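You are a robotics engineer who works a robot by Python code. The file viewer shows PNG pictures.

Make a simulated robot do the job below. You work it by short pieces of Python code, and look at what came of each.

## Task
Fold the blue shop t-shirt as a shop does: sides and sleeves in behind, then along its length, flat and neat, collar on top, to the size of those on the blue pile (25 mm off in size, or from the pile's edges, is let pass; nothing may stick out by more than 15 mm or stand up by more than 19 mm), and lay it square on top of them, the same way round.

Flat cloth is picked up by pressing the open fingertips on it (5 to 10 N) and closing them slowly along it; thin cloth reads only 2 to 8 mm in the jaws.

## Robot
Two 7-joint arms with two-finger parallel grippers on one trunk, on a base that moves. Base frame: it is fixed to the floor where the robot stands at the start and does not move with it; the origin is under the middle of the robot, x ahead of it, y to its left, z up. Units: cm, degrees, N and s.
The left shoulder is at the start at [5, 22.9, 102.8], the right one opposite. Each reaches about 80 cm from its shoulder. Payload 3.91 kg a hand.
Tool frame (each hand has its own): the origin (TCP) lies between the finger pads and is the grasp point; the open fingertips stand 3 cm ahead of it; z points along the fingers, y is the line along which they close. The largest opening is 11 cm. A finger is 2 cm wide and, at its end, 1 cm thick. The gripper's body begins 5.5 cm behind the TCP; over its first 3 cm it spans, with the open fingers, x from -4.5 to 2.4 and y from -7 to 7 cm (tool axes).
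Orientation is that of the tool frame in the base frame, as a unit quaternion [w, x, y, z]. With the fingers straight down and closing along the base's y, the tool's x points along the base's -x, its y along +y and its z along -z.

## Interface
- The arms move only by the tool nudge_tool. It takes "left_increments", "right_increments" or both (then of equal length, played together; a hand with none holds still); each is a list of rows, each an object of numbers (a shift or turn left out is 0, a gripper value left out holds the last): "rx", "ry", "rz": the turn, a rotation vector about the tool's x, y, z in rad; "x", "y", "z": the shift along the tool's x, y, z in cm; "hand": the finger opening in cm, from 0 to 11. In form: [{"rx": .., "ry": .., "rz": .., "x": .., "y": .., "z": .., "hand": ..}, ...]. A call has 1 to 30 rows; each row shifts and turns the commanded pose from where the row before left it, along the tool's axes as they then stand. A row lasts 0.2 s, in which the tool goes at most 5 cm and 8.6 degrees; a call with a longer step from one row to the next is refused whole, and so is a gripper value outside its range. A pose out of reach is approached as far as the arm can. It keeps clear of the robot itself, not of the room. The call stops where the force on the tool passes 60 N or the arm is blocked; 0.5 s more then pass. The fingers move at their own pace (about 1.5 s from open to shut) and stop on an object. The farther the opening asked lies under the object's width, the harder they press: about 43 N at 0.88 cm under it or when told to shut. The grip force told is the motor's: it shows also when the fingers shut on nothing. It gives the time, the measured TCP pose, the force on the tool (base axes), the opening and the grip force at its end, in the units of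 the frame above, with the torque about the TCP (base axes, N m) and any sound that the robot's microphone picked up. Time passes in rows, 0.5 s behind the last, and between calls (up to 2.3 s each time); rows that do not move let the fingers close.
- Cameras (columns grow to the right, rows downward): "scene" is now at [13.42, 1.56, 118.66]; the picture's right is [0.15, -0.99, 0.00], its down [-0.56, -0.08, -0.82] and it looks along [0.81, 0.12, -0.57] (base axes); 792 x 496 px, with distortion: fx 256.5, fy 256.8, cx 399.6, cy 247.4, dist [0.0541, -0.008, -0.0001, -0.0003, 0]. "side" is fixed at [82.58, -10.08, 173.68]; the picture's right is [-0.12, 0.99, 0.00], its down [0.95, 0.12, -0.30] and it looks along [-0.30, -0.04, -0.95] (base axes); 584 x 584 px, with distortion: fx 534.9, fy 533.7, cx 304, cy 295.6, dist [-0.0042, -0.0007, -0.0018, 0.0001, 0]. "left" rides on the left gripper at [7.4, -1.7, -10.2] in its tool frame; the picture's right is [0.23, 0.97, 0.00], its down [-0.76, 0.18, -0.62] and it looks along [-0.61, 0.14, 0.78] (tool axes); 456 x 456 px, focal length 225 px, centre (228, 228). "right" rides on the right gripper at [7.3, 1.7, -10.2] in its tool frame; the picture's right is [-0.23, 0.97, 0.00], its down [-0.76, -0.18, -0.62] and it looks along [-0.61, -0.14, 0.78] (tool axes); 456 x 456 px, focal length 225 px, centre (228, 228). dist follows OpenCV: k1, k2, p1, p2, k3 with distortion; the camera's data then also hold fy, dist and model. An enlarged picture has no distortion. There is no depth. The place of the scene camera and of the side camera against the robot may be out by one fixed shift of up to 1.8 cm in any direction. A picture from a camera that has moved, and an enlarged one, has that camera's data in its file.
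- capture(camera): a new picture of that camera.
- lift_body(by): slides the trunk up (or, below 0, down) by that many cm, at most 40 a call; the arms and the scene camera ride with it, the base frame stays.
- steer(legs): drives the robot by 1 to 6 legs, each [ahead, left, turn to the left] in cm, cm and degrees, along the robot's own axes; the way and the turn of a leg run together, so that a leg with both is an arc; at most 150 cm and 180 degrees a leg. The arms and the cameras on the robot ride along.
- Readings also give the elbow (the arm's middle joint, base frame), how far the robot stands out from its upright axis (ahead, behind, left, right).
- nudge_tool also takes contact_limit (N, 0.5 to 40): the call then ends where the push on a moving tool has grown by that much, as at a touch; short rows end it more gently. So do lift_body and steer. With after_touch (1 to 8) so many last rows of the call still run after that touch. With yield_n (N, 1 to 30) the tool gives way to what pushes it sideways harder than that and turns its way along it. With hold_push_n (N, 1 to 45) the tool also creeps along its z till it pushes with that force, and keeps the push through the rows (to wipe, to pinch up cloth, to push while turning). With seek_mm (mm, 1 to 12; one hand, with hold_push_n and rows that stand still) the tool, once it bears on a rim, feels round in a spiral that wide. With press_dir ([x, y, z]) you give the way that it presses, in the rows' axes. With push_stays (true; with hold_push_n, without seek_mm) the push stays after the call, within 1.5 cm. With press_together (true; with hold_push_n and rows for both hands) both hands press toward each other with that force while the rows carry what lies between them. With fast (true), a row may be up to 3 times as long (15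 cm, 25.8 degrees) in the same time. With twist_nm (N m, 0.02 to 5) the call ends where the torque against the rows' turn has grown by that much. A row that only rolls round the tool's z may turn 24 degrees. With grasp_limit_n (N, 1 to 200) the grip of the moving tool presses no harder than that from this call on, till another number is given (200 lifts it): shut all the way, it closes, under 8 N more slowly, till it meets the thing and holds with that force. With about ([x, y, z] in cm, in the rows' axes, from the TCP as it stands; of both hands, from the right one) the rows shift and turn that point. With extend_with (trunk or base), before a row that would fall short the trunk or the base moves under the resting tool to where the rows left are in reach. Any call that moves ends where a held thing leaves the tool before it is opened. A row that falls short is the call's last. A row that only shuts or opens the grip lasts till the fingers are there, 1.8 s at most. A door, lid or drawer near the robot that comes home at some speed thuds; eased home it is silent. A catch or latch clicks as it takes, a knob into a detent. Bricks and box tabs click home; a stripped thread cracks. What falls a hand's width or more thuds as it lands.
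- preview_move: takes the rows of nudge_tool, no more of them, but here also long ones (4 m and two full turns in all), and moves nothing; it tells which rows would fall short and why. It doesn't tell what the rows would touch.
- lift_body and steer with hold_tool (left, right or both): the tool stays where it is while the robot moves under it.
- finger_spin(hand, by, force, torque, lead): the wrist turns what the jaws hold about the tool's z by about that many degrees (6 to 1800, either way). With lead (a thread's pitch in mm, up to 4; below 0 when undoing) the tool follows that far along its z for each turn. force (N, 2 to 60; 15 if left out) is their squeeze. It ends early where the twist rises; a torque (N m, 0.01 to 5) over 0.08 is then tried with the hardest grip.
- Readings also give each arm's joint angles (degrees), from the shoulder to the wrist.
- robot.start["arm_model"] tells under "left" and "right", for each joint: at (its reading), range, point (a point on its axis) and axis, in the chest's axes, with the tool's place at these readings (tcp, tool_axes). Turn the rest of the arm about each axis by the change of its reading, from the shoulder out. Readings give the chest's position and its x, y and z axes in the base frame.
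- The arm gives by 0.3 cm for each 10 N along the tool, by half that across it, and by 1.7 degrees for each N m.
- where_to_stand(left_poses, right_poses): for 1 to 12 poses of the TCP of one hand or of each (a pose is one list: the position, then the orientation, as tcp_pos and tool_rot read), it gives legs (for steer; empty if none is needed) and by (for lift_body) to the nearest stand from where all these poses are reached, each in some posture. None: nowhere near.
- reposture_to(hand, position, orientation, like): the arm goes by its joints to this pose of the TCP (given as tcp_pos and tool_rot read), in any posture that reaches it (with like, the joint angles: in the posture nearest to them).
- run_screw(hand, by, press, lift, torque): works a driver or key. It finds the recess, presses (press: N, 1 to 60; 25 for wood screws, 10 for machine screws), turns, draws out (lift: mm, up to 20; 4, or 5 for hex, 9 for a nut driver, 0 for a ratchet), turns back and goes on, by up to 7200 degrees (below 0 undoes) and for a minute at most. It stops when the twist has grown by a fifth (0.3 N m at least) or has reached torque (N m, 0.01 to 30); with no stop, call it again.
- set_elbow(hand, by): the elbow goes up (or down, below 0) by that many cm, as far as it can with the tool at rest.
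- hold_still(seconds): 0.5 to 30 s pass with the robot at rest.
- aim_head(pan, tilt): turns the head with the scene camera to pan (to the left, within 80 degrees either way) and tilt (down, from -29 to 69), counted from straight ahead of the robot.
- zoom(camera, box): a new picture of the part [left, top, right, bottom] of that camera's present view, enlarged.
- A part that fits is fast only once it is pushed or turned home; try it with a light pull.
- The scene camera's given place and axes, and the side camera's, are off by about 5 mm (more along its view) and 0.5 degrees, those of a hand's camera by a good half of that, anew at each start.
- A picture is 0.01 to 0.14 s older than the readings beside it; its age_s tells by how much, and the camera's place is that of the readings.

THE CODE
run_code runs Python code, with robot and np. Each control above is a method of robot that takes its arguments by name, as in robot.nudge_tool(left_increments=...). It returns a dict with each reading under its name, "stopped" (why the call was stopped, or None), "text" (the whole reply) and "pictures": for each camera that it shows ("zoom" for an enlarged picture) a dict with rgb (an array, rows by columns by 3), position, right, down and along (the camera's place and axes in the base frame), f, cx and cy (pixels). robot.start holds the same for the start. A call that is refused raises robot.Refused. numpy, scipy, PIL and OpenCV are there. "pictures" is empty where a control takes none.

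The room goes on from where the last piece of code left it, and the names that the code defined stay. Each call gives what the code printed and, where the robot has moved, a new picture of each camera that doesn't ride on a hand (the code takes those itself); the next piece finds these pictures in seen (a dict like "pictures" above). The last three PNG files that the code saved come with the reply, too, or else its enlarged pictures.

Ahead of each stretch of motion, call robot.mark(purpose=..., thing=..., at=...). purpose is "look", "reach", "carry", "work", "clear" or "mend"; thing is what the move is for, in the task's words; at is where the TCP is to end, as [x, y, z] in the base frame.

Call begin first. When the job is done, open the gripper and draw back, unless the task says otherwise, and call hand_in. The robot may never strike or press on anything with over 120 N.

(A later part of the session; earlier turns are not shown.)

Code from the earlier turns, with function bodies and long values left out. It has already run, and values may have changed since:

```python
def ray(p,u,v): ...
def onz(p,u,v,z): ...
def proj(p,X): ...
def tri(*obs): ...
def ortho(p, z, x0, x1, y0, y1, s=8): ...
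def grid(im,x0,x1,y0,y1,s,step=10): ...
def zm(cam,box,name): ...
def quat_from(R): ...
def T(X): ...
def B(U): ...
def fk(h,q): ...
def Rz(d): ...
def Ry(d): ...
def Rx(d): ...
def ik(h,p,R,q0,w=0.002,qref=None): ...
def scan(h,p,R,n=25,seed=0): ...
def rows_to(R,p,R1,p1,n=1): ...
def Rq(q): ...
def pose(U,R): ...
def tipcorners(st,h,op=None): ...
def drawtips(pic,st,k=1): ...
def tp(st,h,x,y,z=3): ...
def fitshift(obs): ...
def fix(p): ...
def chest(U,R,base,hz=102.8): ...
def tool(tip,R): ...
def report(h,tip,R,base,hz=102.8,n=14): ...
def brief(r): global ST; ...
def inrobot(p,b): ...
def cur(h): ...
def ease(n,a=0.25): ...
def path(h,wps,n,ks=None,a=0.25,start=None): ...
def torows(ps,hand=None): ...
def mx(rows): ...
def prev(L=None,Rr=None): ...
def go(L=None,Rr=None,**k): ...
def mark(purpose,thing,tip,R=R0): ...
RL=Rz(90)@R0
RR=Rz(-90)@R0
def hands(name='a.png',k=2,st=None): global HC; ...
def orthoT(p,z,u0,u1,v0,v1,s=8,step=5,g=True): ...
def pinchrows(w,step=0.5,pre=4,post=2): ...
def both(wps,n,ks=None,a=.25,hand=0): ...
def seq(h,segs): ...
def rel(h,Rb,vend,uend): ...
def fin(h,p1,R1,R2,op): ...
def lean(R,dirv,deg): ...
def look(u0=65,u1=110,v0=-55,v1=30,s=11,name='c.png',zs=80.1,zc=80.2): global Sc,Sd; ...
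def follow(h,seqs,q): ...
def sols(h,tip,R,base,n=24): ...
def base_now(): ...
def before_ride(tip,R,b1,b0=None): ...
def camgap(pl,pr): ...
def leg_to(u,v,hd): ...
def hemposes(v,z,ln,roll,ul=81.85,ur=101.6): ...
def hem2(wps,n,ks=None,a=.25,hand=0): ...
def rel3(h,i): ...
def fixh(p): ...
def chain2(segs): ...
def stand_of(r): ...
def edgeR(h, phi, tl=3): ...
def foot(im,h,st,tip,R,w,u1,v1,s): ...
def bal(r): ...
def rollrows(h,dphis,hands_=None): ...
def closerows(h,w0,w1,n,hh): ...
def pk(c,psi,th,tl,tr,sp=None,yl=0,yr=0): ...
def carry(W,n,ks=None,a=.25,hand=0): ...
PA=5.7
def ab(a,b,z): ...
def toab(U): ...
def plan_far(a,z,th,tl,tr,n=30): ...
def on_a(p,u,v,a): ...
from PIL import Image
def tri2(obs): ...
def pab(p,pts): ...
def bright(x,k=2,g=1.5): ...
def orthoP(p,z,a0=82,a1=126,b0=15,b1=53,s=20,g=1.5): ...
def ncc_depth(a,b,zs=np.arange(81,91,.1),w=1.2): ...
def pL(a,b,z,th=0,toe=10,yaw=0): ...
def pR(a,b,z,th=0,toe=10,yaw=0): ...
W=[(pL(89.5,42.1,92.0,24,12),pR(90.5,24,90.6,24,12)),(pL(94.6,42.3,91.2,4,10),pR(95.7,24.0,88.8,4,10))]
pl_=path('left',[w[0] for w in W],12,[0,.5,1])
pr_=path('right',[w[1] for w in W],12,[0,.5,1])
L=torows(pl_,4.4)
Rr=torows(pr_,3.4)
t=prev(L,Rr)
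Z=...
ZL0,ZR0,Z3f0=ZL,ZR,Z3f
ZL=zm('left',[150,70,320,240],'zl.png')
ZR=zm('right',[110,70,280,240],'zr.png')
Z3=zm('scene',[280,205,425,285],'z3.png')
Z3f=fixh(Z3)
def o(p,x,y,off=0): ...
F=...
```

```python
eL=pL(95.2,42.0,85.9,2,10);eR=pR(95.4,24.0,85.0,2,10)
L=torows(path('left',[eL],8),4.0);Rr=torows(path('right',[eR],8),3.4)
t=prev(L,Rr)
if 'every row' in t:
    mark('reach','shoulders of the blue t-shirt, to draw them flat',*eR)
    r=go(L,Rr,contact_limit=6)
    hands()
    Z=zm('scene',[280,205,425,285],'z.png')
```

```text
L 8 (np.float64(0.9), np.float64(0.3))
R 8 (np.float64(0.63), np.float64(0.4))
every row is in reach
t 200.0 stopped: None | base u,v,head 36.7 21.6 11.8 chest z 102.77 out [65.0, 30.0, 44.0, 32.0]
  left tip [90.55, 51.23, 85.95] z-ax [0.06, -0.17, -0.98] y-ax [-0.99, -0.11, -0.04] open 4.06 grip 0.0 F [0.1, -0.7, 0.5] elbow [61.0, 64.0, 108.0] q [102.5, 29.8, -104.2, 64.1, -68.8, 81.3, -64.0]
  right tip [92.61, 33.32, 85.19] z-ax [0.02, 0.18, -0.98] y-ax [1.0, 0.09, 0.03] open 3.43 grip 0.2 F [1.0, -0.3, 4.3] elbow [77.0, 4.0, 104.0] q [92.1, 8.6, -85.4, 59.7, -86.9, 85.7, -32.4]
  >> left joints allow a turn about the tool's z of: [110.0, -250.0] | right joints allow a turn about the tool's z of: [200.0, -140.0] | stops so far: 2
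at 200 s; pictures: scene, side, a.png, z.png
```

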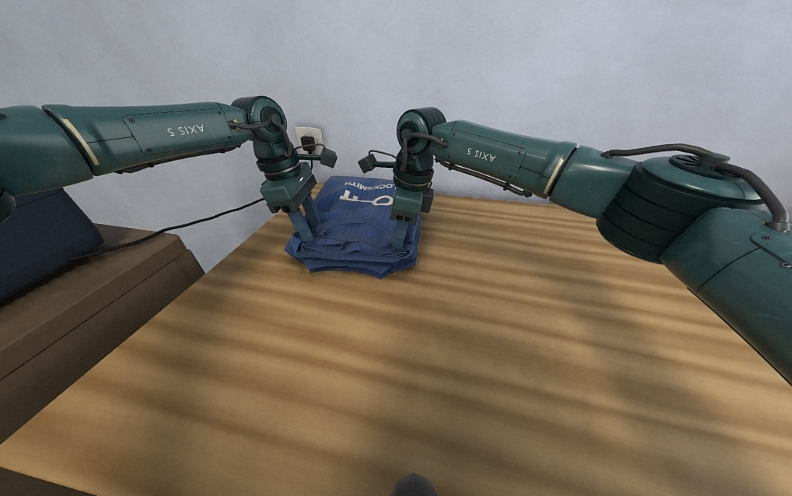

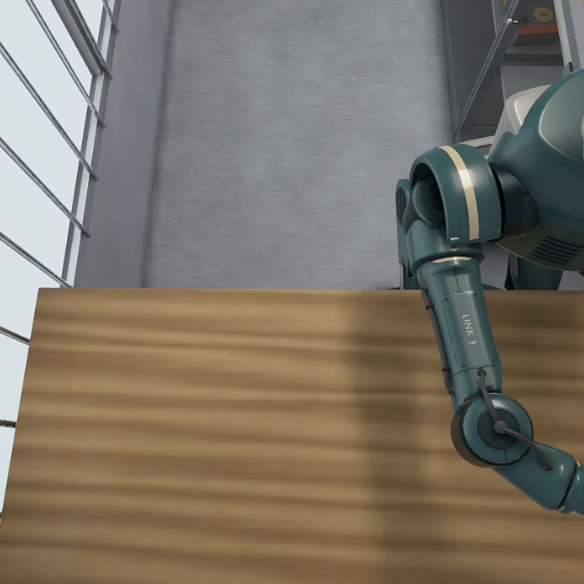

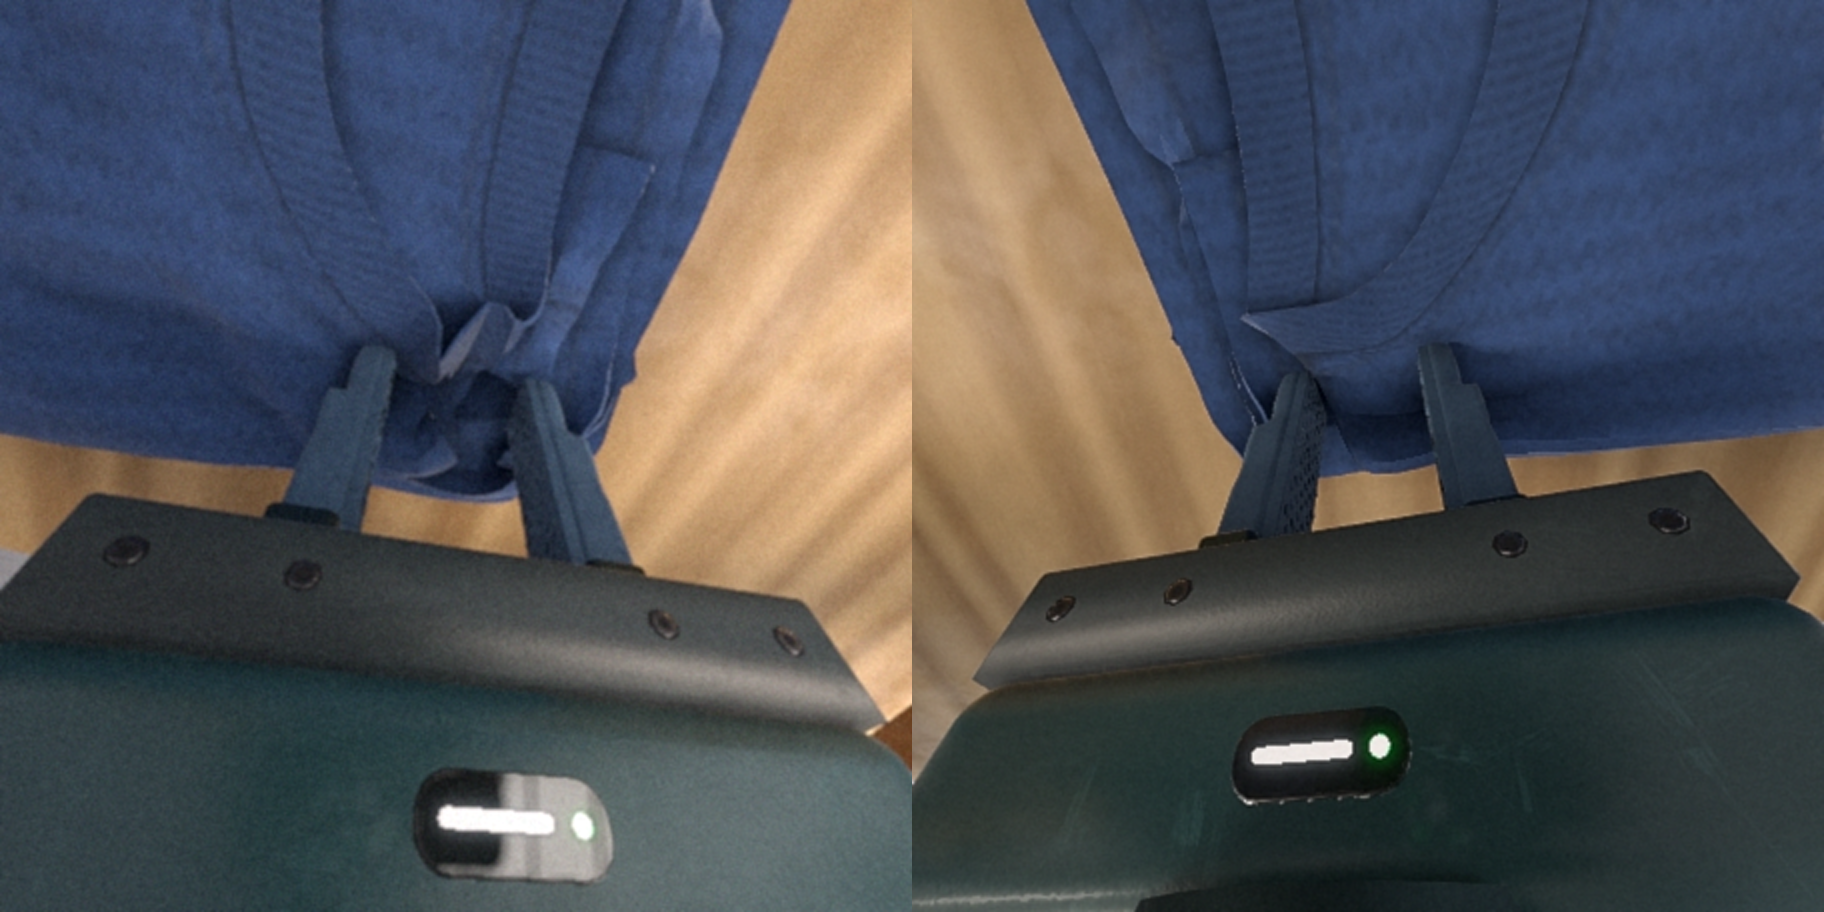

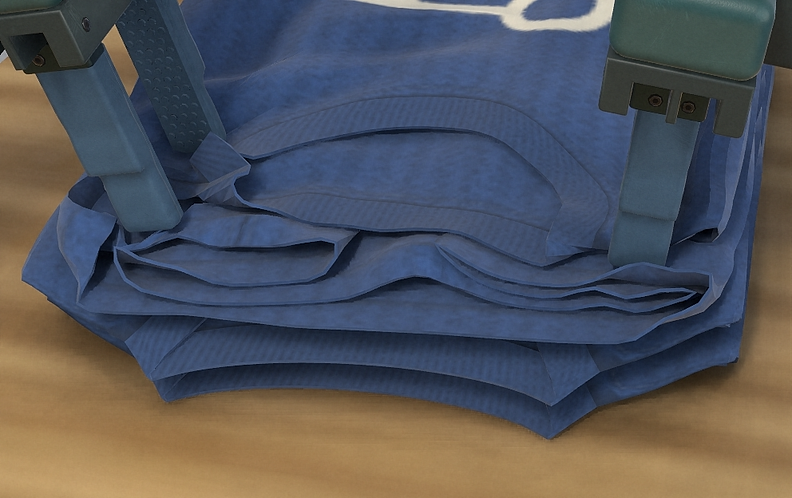

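```python
n=8
eL=pL(94.6,42.0,86.05,2,10);eR=pR(93.9,24.0,85.15,2,10)
def lin(h,e,n):
    p,R=cur(h);return [(p+(e[0]-p)*k/n,R) for k in range(n+1)]
pr_=lin('right',eR,n);pr_=[(np.r_[p[:2],cur('right')[0][2]],R) for p,R in pr_]
L=torows(lin('left',eL,n),list(np.linspace(4.0,0,n+1)[1:]));Rr=torows(pr_,list(np.linspace(3.4,0,n+1)[1:]))
L+=[{'hand':0}]*2;Rr+=[{'hand':0}]*2
mark('work','pinch the shoulders of the blue t-shirt',*eR)
r=go(L,Rr)
hands()
Z=zm('scene',[280,205,425,285],'z.png')
```

```text
t 202.3 stopped: None | base u,v,head 36.7 21.6 11.8 chest z 102.76 out [64.0, 30.0, 44.0, 33.0]
  left tip [89.98, 51.17, 86.02] z-ax [0.05, -0.17, -0.98] y-ax [-0.99, -0.1, -0.03] open 0.21 grip 42.8 F [0.8, -0.6, 0.8] elbow [60.0, 64.0, 108.0] q [102.8, 30.7, -104.1, 65.9, -68.8, 81.5, -63.2]
  right tip [91.1, 33.19, 85.15] z-ax [0.02, 0.18, -0.98] y-ax [0.99, 0.1, 0.03] open 0.55 grip 10.4 F [2.7, 0.5, 3.1] elbow [77.0, 3.0, 104.0] q [92.0, 10.6, -85.4, 65.3, -87.1, 85.5, -29.0]
  >> left joints allow a turn about the tool's z of: [110.0, -250.0] | right joints allow a turn about the tool's z of: [200.0, -140.0] | stops so far: 2
at 203 s; pictures: scene, side, a.png, z.png
```

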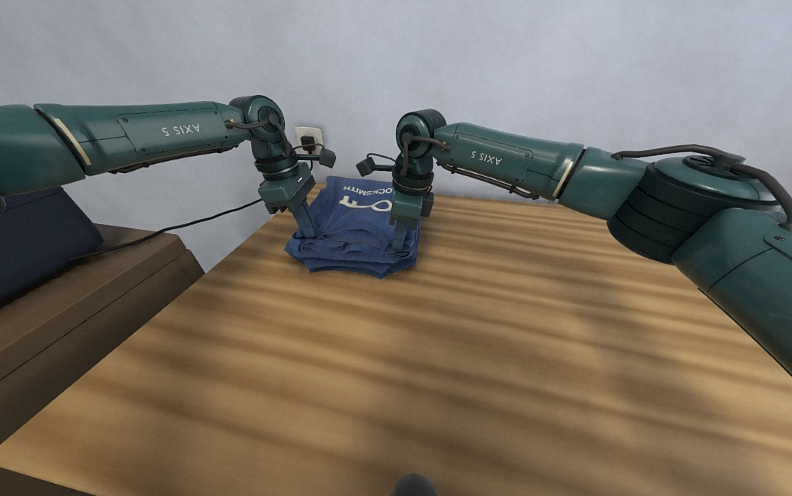

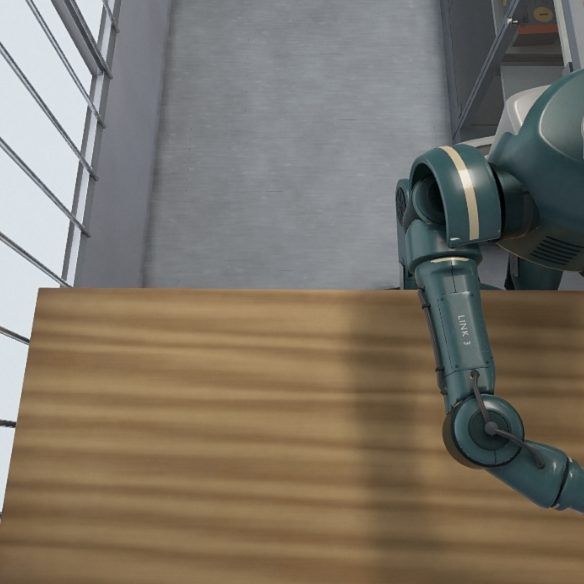

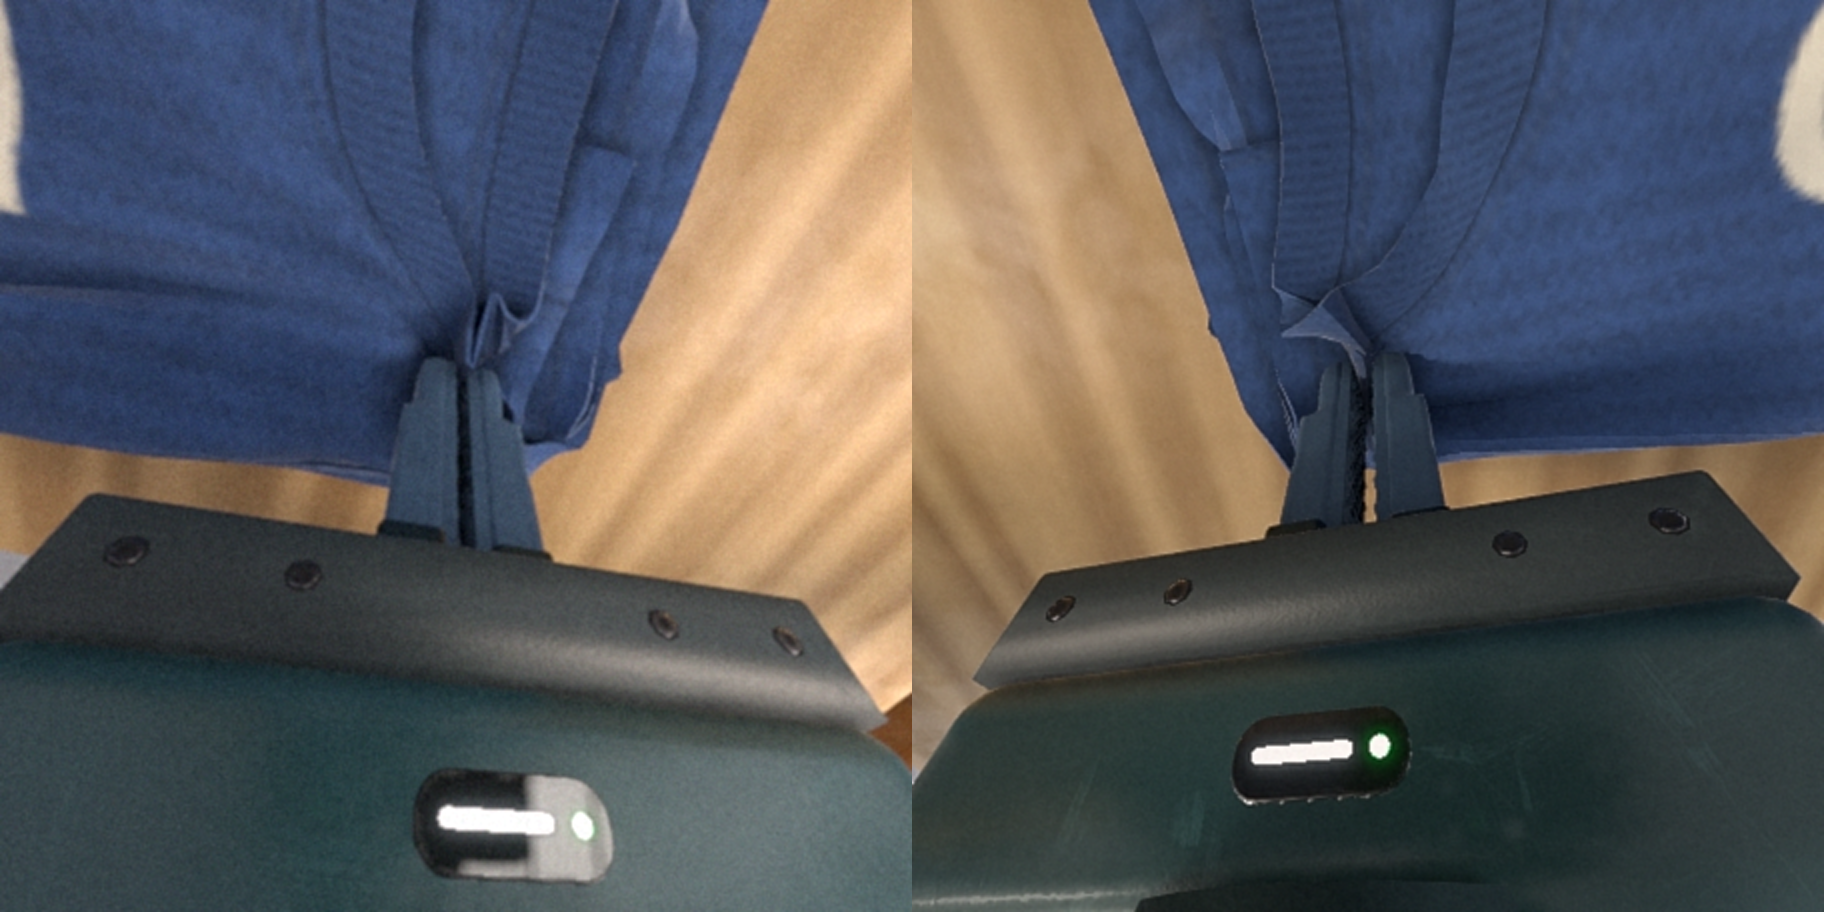

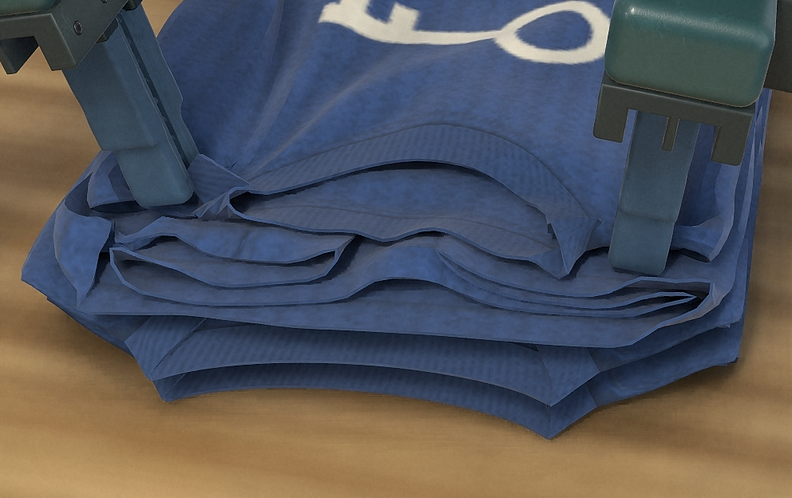

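```python
Z=zm('scene',[260,150,460,300],'z.png');Zf=fixh(Z)
Image.fromarray(np.hstack([orthoP(HC['left'],86,a1=112,s=22),orthoP(HC['right'],86,a1=112,s=22)])).save('c.png')
Image.fromarray(bright(Z['rgb'],2,1.3)).save('z.png')
```

```text
at 206 s; pictures: c.png, z.png
```

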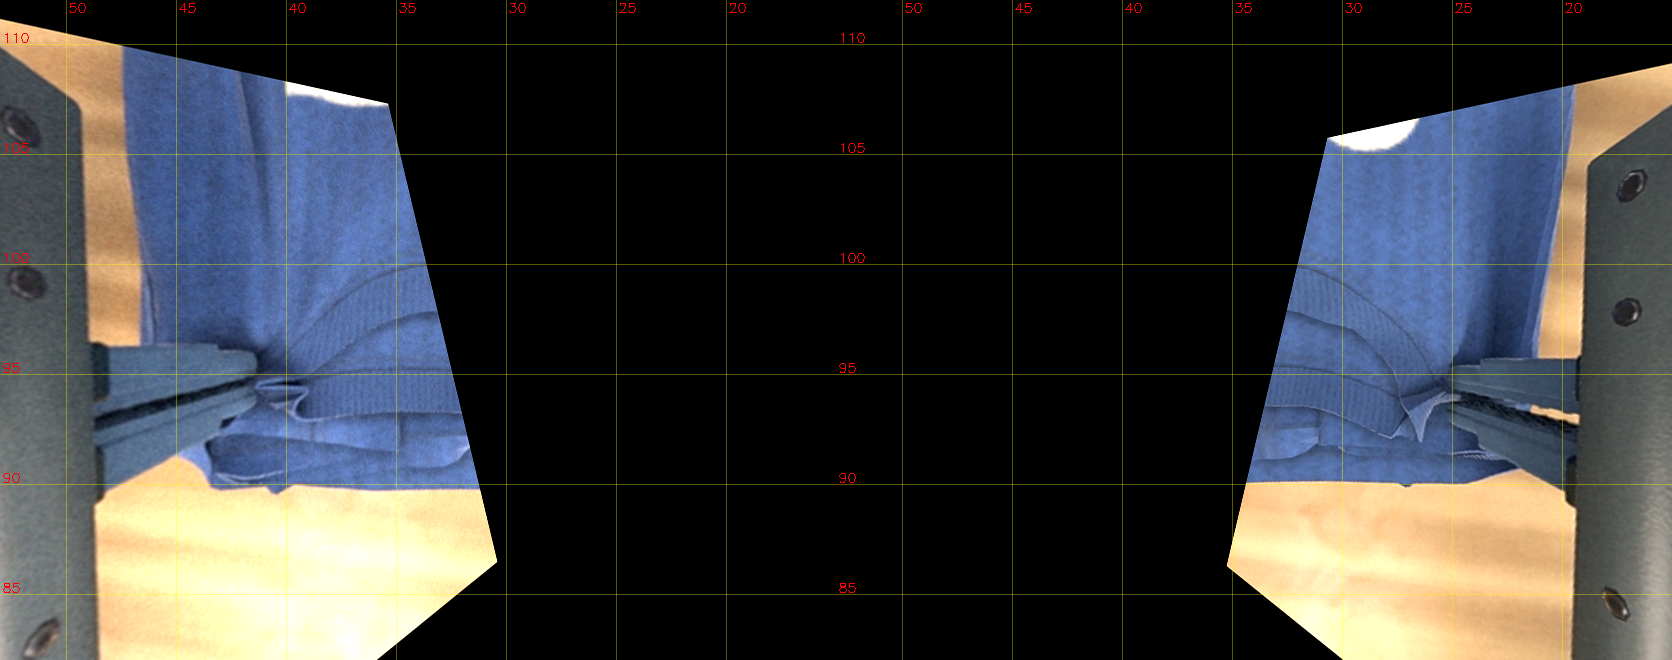

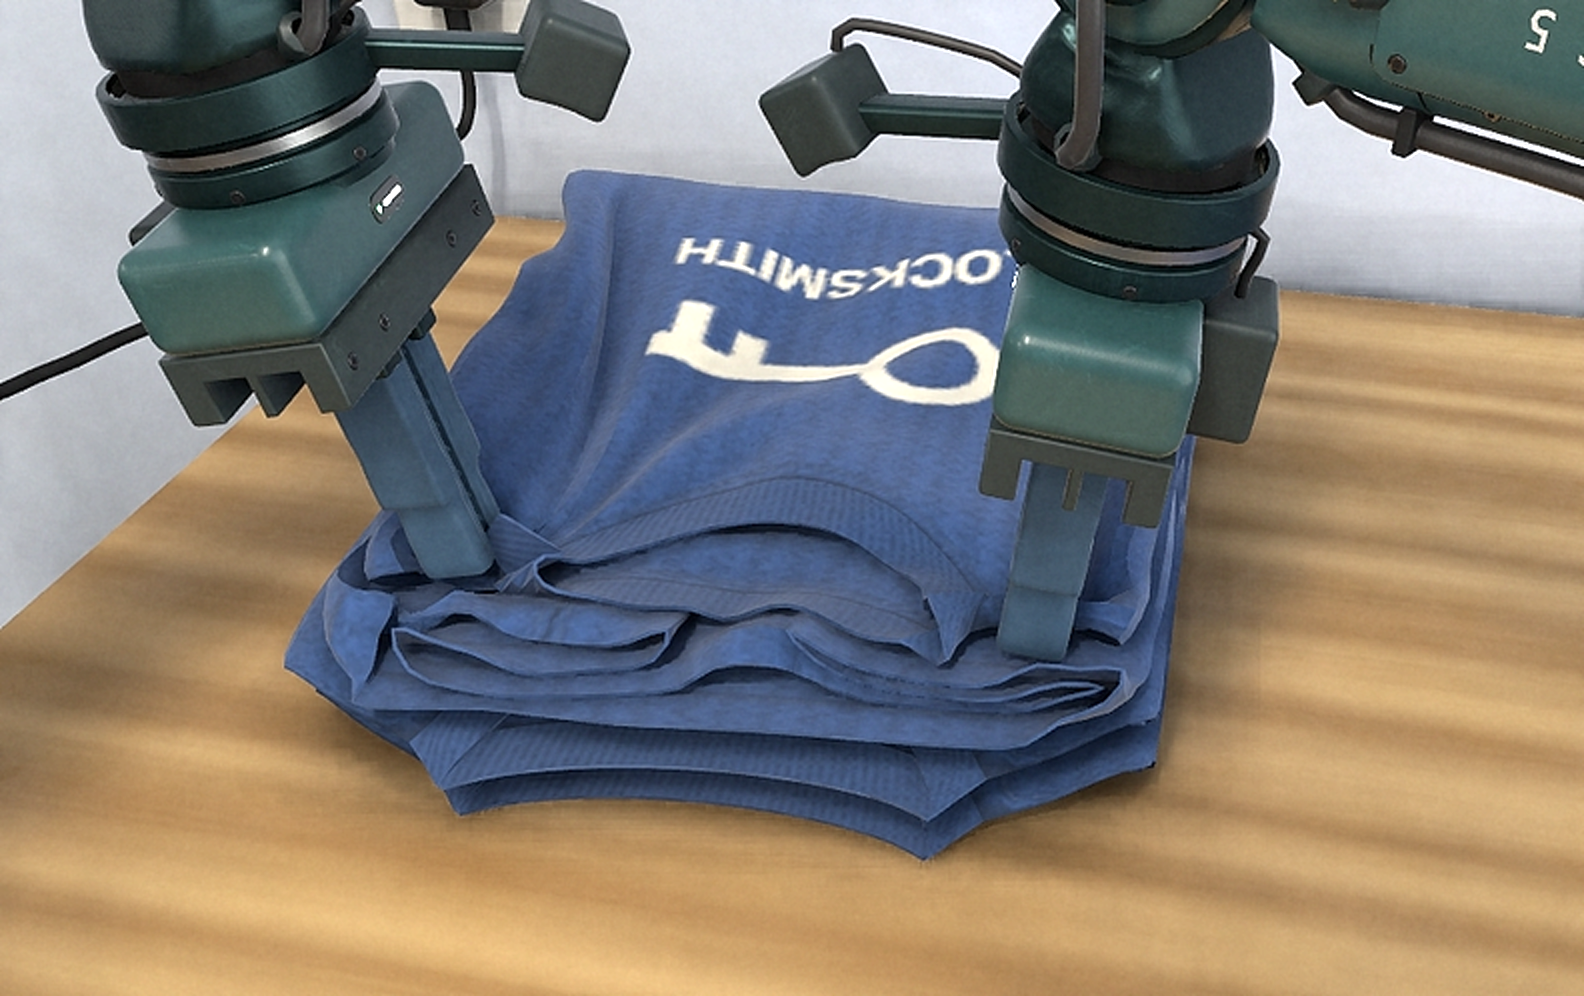

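```python
W=[(pL(93.4,42.5,87.9,16,10),pR(92.9,23.8,87.3,16,10)),(pL(90.9,43.1,87.2,42,12),pR(90.7,23.4,86.8,42,12))]
L,Rr=carry(W,12,[0,.4,1])
t=prev(L,Rr)
if 'every row' in t:
    mark('work','draw the shoulders of the blue t-shirt flat',*W[-1][1])
    r=go(L,Rr)
    hands()
    Z=zm('scene',[260,150,460,300],'z.png');Image.fromarray(bright(Z['rgb'],2,1.3)).save('z.png')
    Image.fromarray(np.hstack([orthoP(HC['left'],86,a1=112,s=22),orthoP(HC['right'],86,a1=112,s=22)])).save('c.png')
```

```text
camgap 6.7 span 18.0..19.7
L 12 (np.float64(0.76), np.float64(4.8))
R 12 (np.float64(0.77), np.float64(4.8))
every row is in reach
t 208.7 stopped: None | base u,v,head 36.7 21.6 11.8 chest z 102.83 out [56.0, 30.0, 56.0, 38.0]
  left tip [86.22, 51.95, 87.17] z-ax [0.68, -0.14, -0.72] y-ax [-0.74, -0.07, -0.67] open 0.21 grip 42.5 F [0.5, -0.5, 0.0] elbow [48.0, 74.0, 107.0] q [106.2, 59.6, -109.0, 115.1, -113.2, 46.3, -33.7]
  right tip [87.78, 32.3, 86.66] z-ax [0.63, 0.27, -0.73] y-ax [0.74, 0.07, 0.67] open 0.52 grip 9.2 F [0.6, 0.1, 0.0] elbow [77.0, -3.0, 106.0] q [96.7, 21.8, -97.3, 109.9, -129.1, 75.3, 7.4]
  >> left joints allow a turn about the tool's z of: [150.0, -210.0] | right joints allow a turn about the tool's z of: [200.0, -210.0] | stops so far: 2
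at 210 s; pictures: scene, side, a.png, z.png, c.png
```

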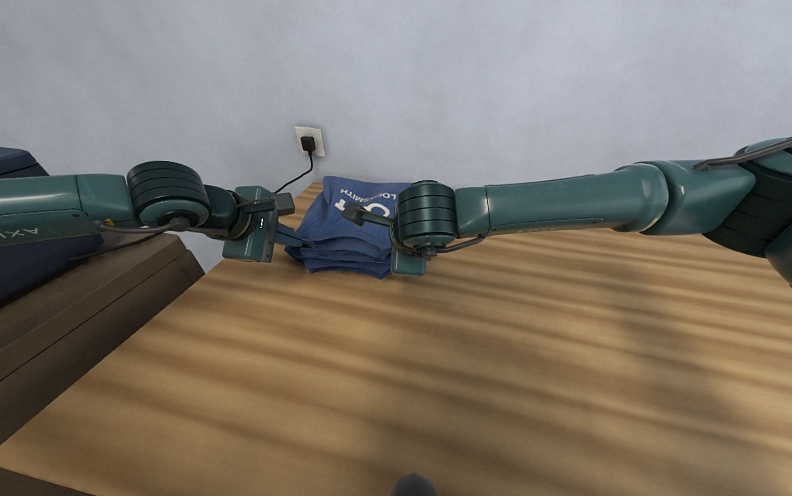

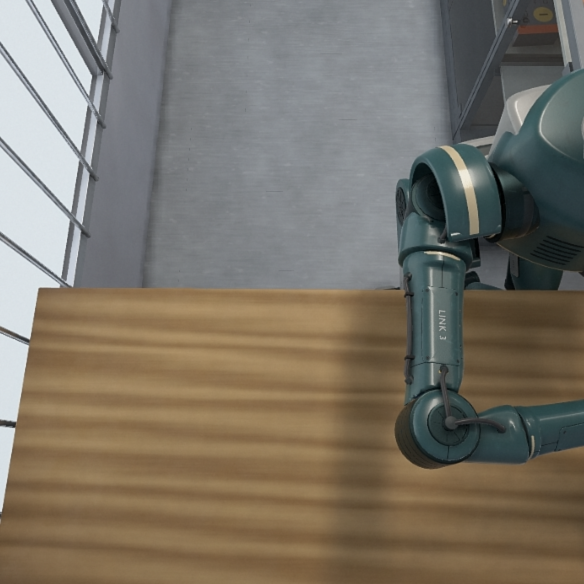

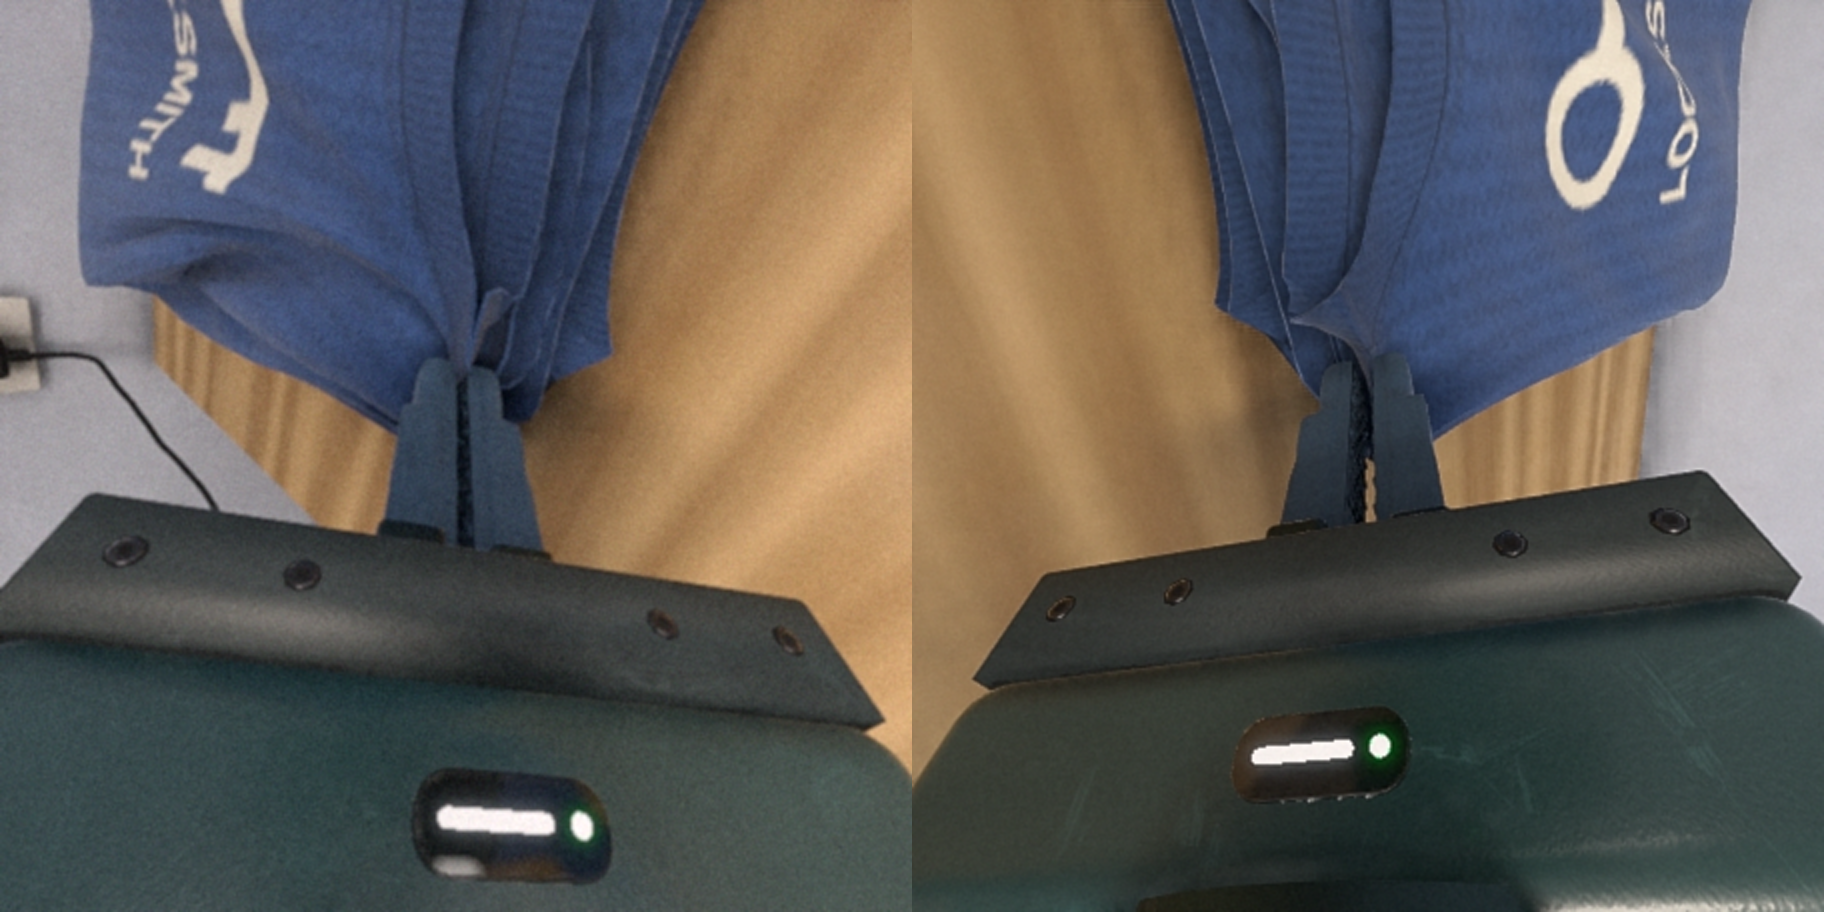

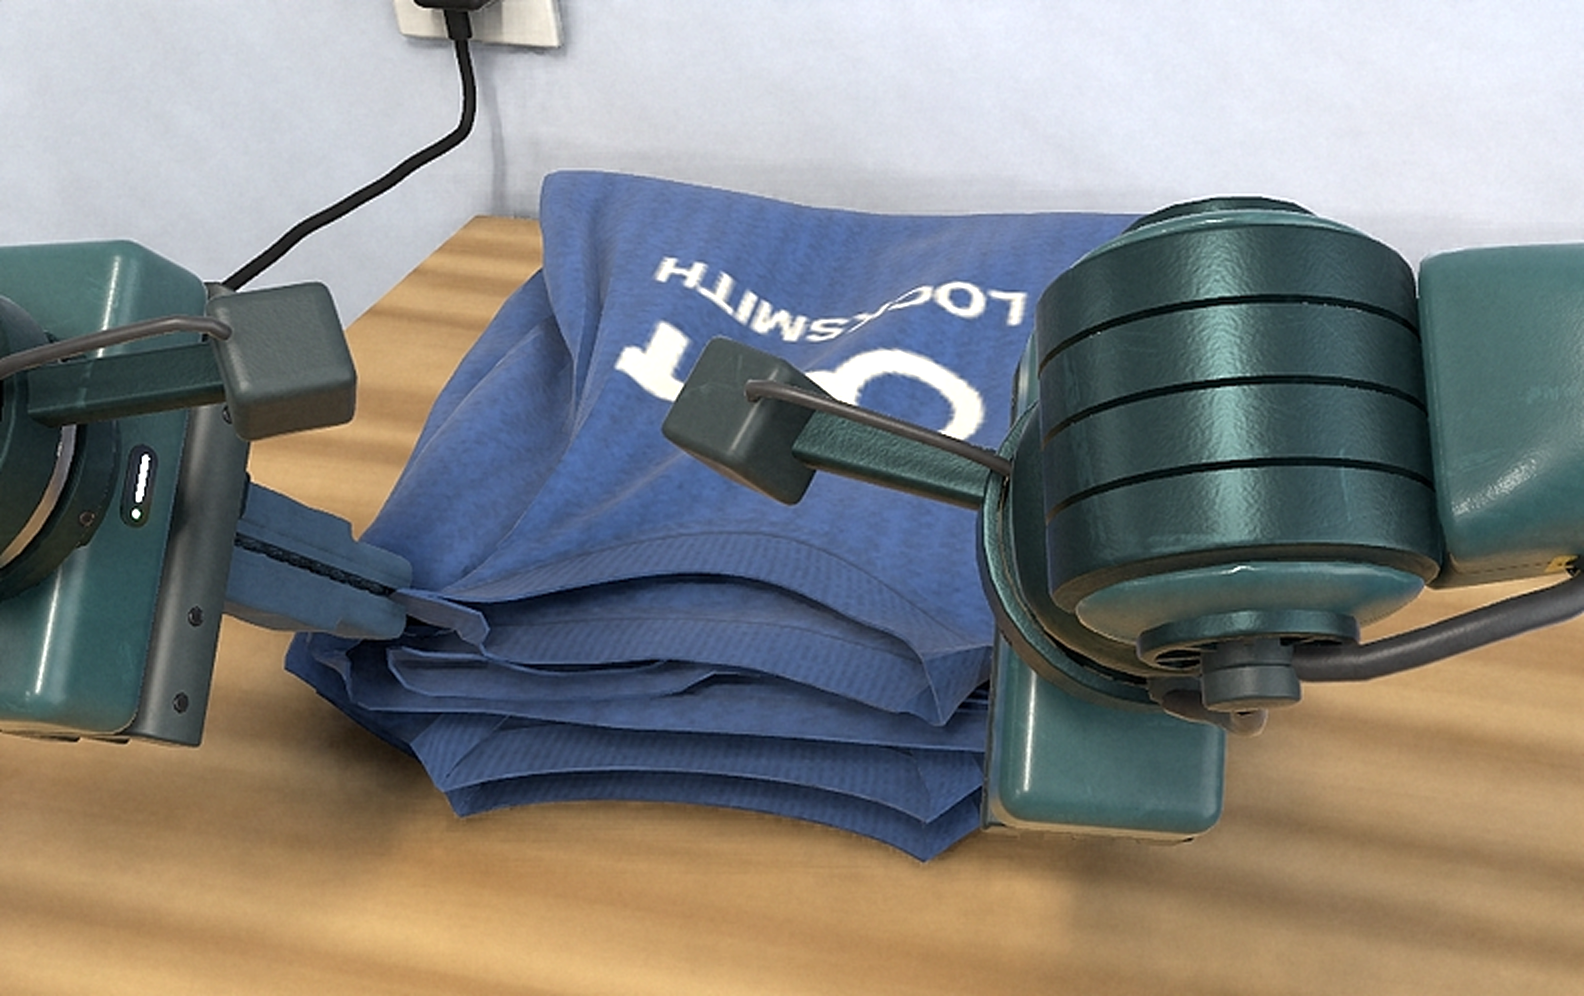

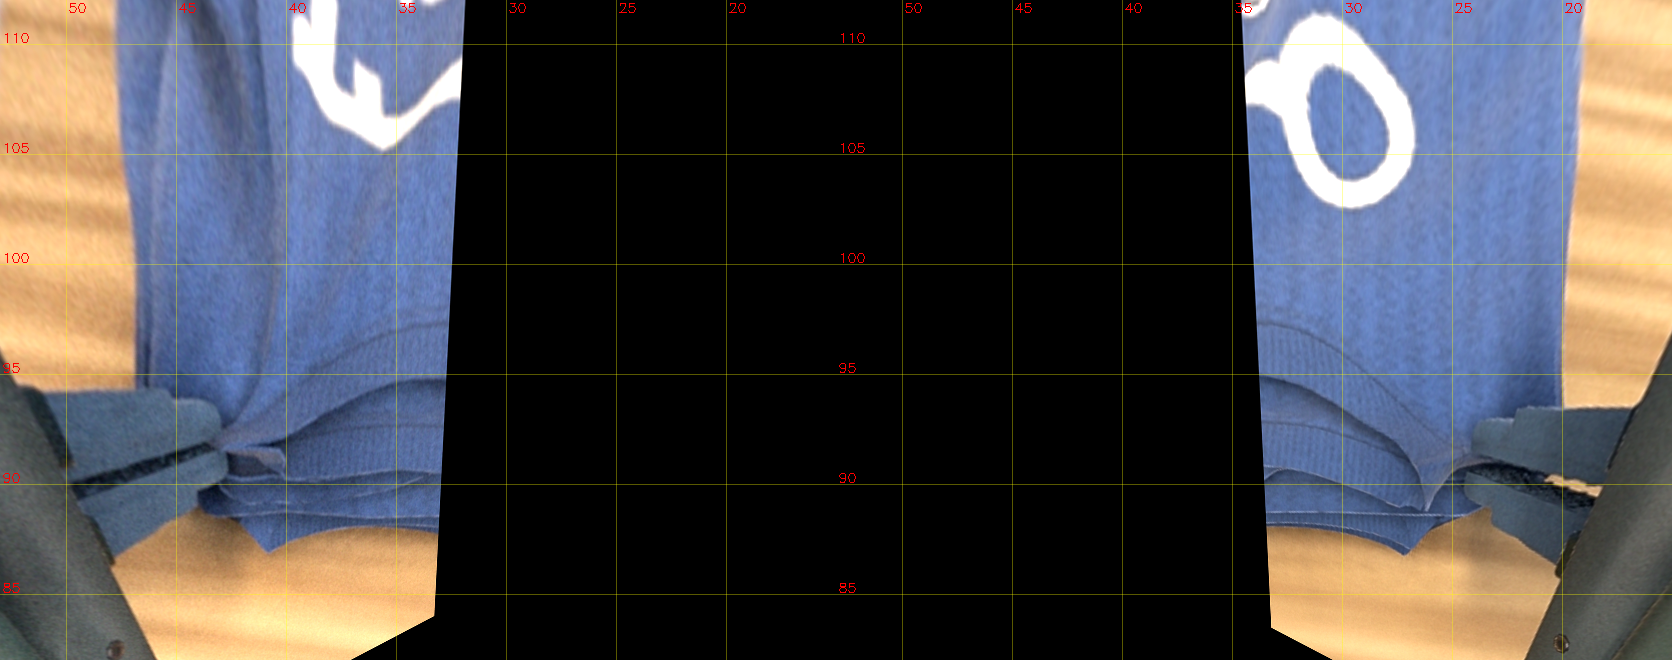

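```python
Zf=fixh(Z);Lc,Rc=HC['left'],HC['right']
print('farL',tri2([o(Zf,545,178),o(Lc,83,280)]))
print('H near',tri2([o(Zf,657,278),o(Lc,147,180)]),'H far',tri2([o(Zf,665,257),o(Lc,130,178)]))
print('L',tri2([o(Zf,1023,322),o(Rc,1662,202,912)]))
print('key',tri2([o(Zf,616,367),o(Lc,221,193)]))
print('kink',tri2([o(Zf,570,358),o(Lc,185,275)]))
ZL=zm('left',[20,0,220,220],'zl.png');ZR=zm('right',[236,0,436,220],'zr.png')
Image.fromarray(np.hstack([bright(ZL['rgb']),bright(ZR['rgb'])])).save('b.png')
Z3=zm('scene',[295,168,385,228],'z3.png');Z3f=fixh(Z3)
Image.fromarray(bright(Z3['rgb'])).save('z3.png')
```

```text
farL ([111.3, 44.9, 91.7], [0.05, 0.05])
H near ([107.4, 39.7, 89.9], [0.18, 0.18]) H far ([108.9, 39.8, 90.1], [0.19, 0.19])
L ([107.7, 26.2, 88.5], [0.0, 0.0])
key ([101.4, 39.4, 89.6], [0.24, 0.24])
kink ([103.9, 42.4, 89.2], [1.03, 1.03])
at 212 s; pictures: zr.png, b.png, z3.png
```

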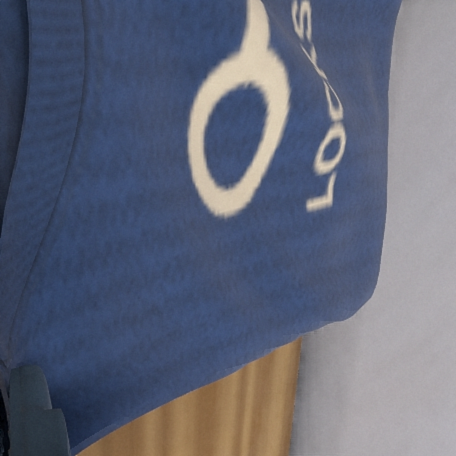

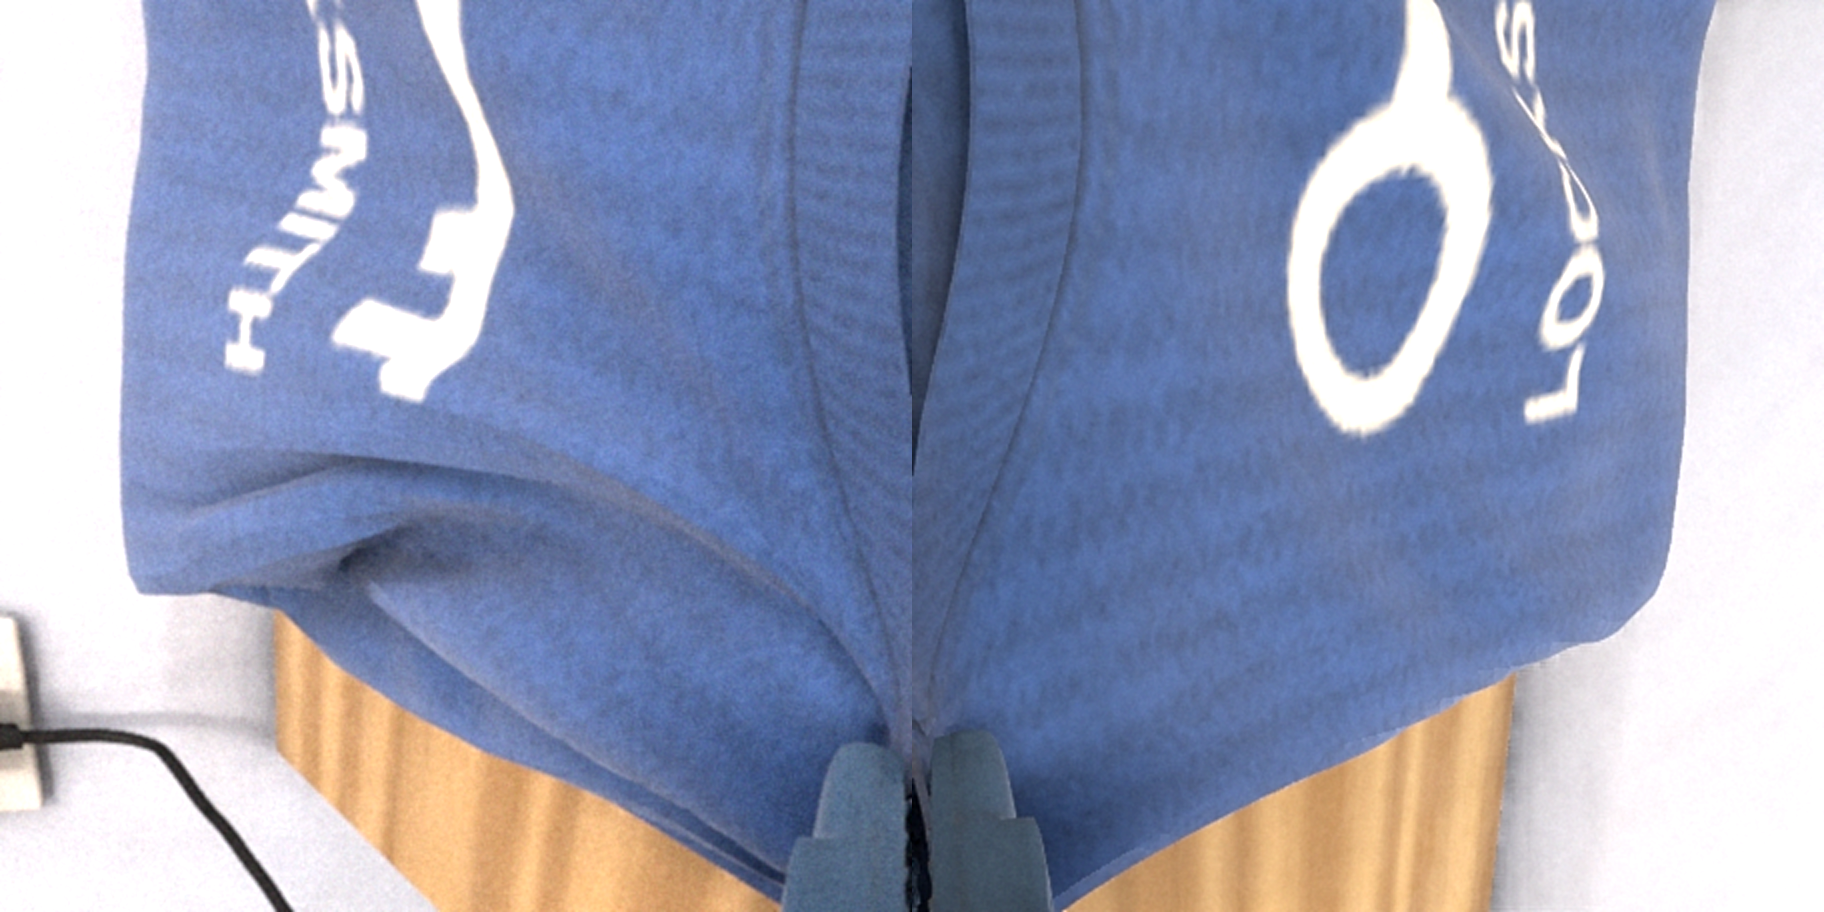

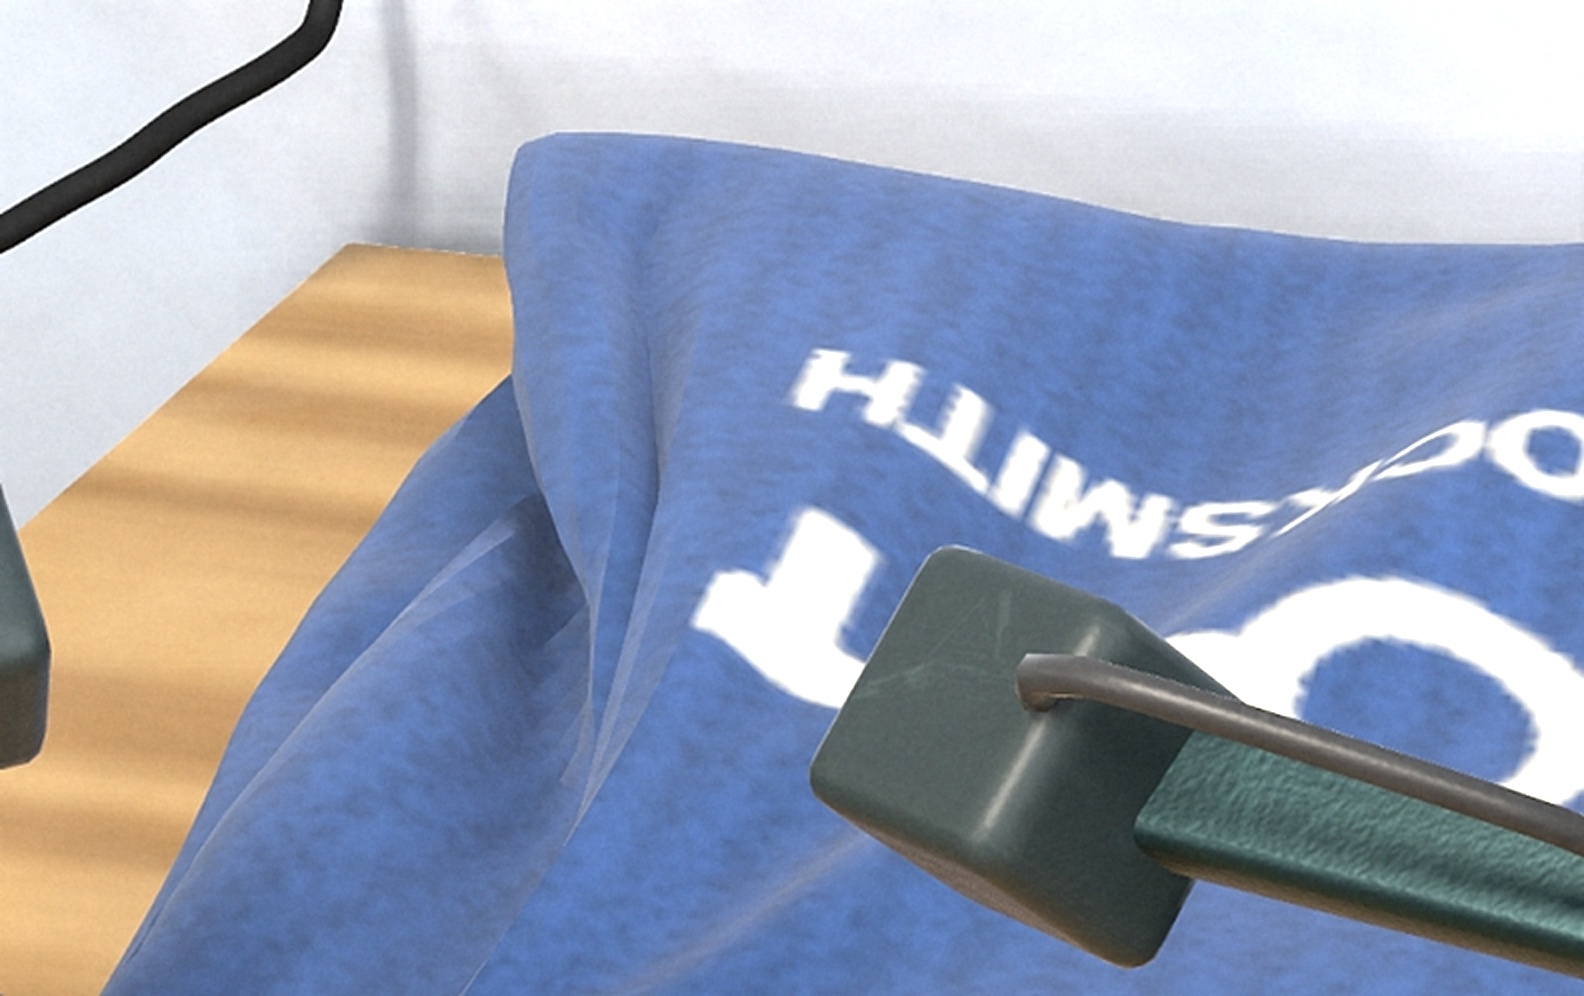

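```python
W=[(pL(88.6,43.3,86.7,46,12),pR(88.4,23.3,86.3,46,12)),(pL(85.8,43.3,88.2,44,12),pR(85.6,23.3,88.0,44,12))]
L,Rr=carry(W,11,[0,.45,1],hand=1.7)
L=[{'hand':1.7}]+L;Rr=[{'hand':1.7}]+Rr
t=prev(L,Rr)
if 'every row' in t:
    mark('clear','shoulders of the blue t-shirt',*W[-1][1])
    r=go(L,Rr)
    hands()
    Z=zm('scene',[260,150,460,300],'z.png');Image.fromarray(bright(Z['rgb'],2,1.3)).save('z.png')
    Image.fromarray(np.hstack([orthoP(HC['left'],86,a1=112,s=22),orthoP(HC['right'],86,a1=112,s=22)])).save('c.png')
```

```text
camgap 9.4 span 19.7..20.1
L 12 (np.float64(0.71), np.float64(1.0))
R 12 (np.float64(0.74), np.float64(1.2))
every row is in reach
t 215.6 stopped: None | base u,v,head 36.7 21.6 11.8 chest z 102.83 out [51.0, 30.0, 58.0, 37.0]
  left tip [81.03, 51.59, 88.22] z-ax [0.7, -0.15, -0.7] y-ax [-0.72, -0.07, -0.69] open 1.69 grip 0.2 F [0.2, -0.3, 0.0] elbow [43.0, 75.0, 106.0] q [107.2, 68.3, -107.5, 127.3, -117.5, 49.7, -30.3]
  right tip [82.91, 31.71, 88.02] z-ax [0.66, 0.27, -0.7] y-ax [0.71, 0.08, 0.7] open 1.72 grip 0.0 F [0.4, 0.1, 0.1] elbow [77.0, -3.0, 107.0] q [98.1, 20.7, -96.3, 119.7, -130.8, 83.6, 14.8]
  >> left joints allow a turn about the tool's z of: [150.0, -210.0] | right joints allow a turn about the tool's z of: [190.0, -230.0] | stops so far: 2
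at 216 s; pictures: scene, side, a.png, z.png, c.png
```

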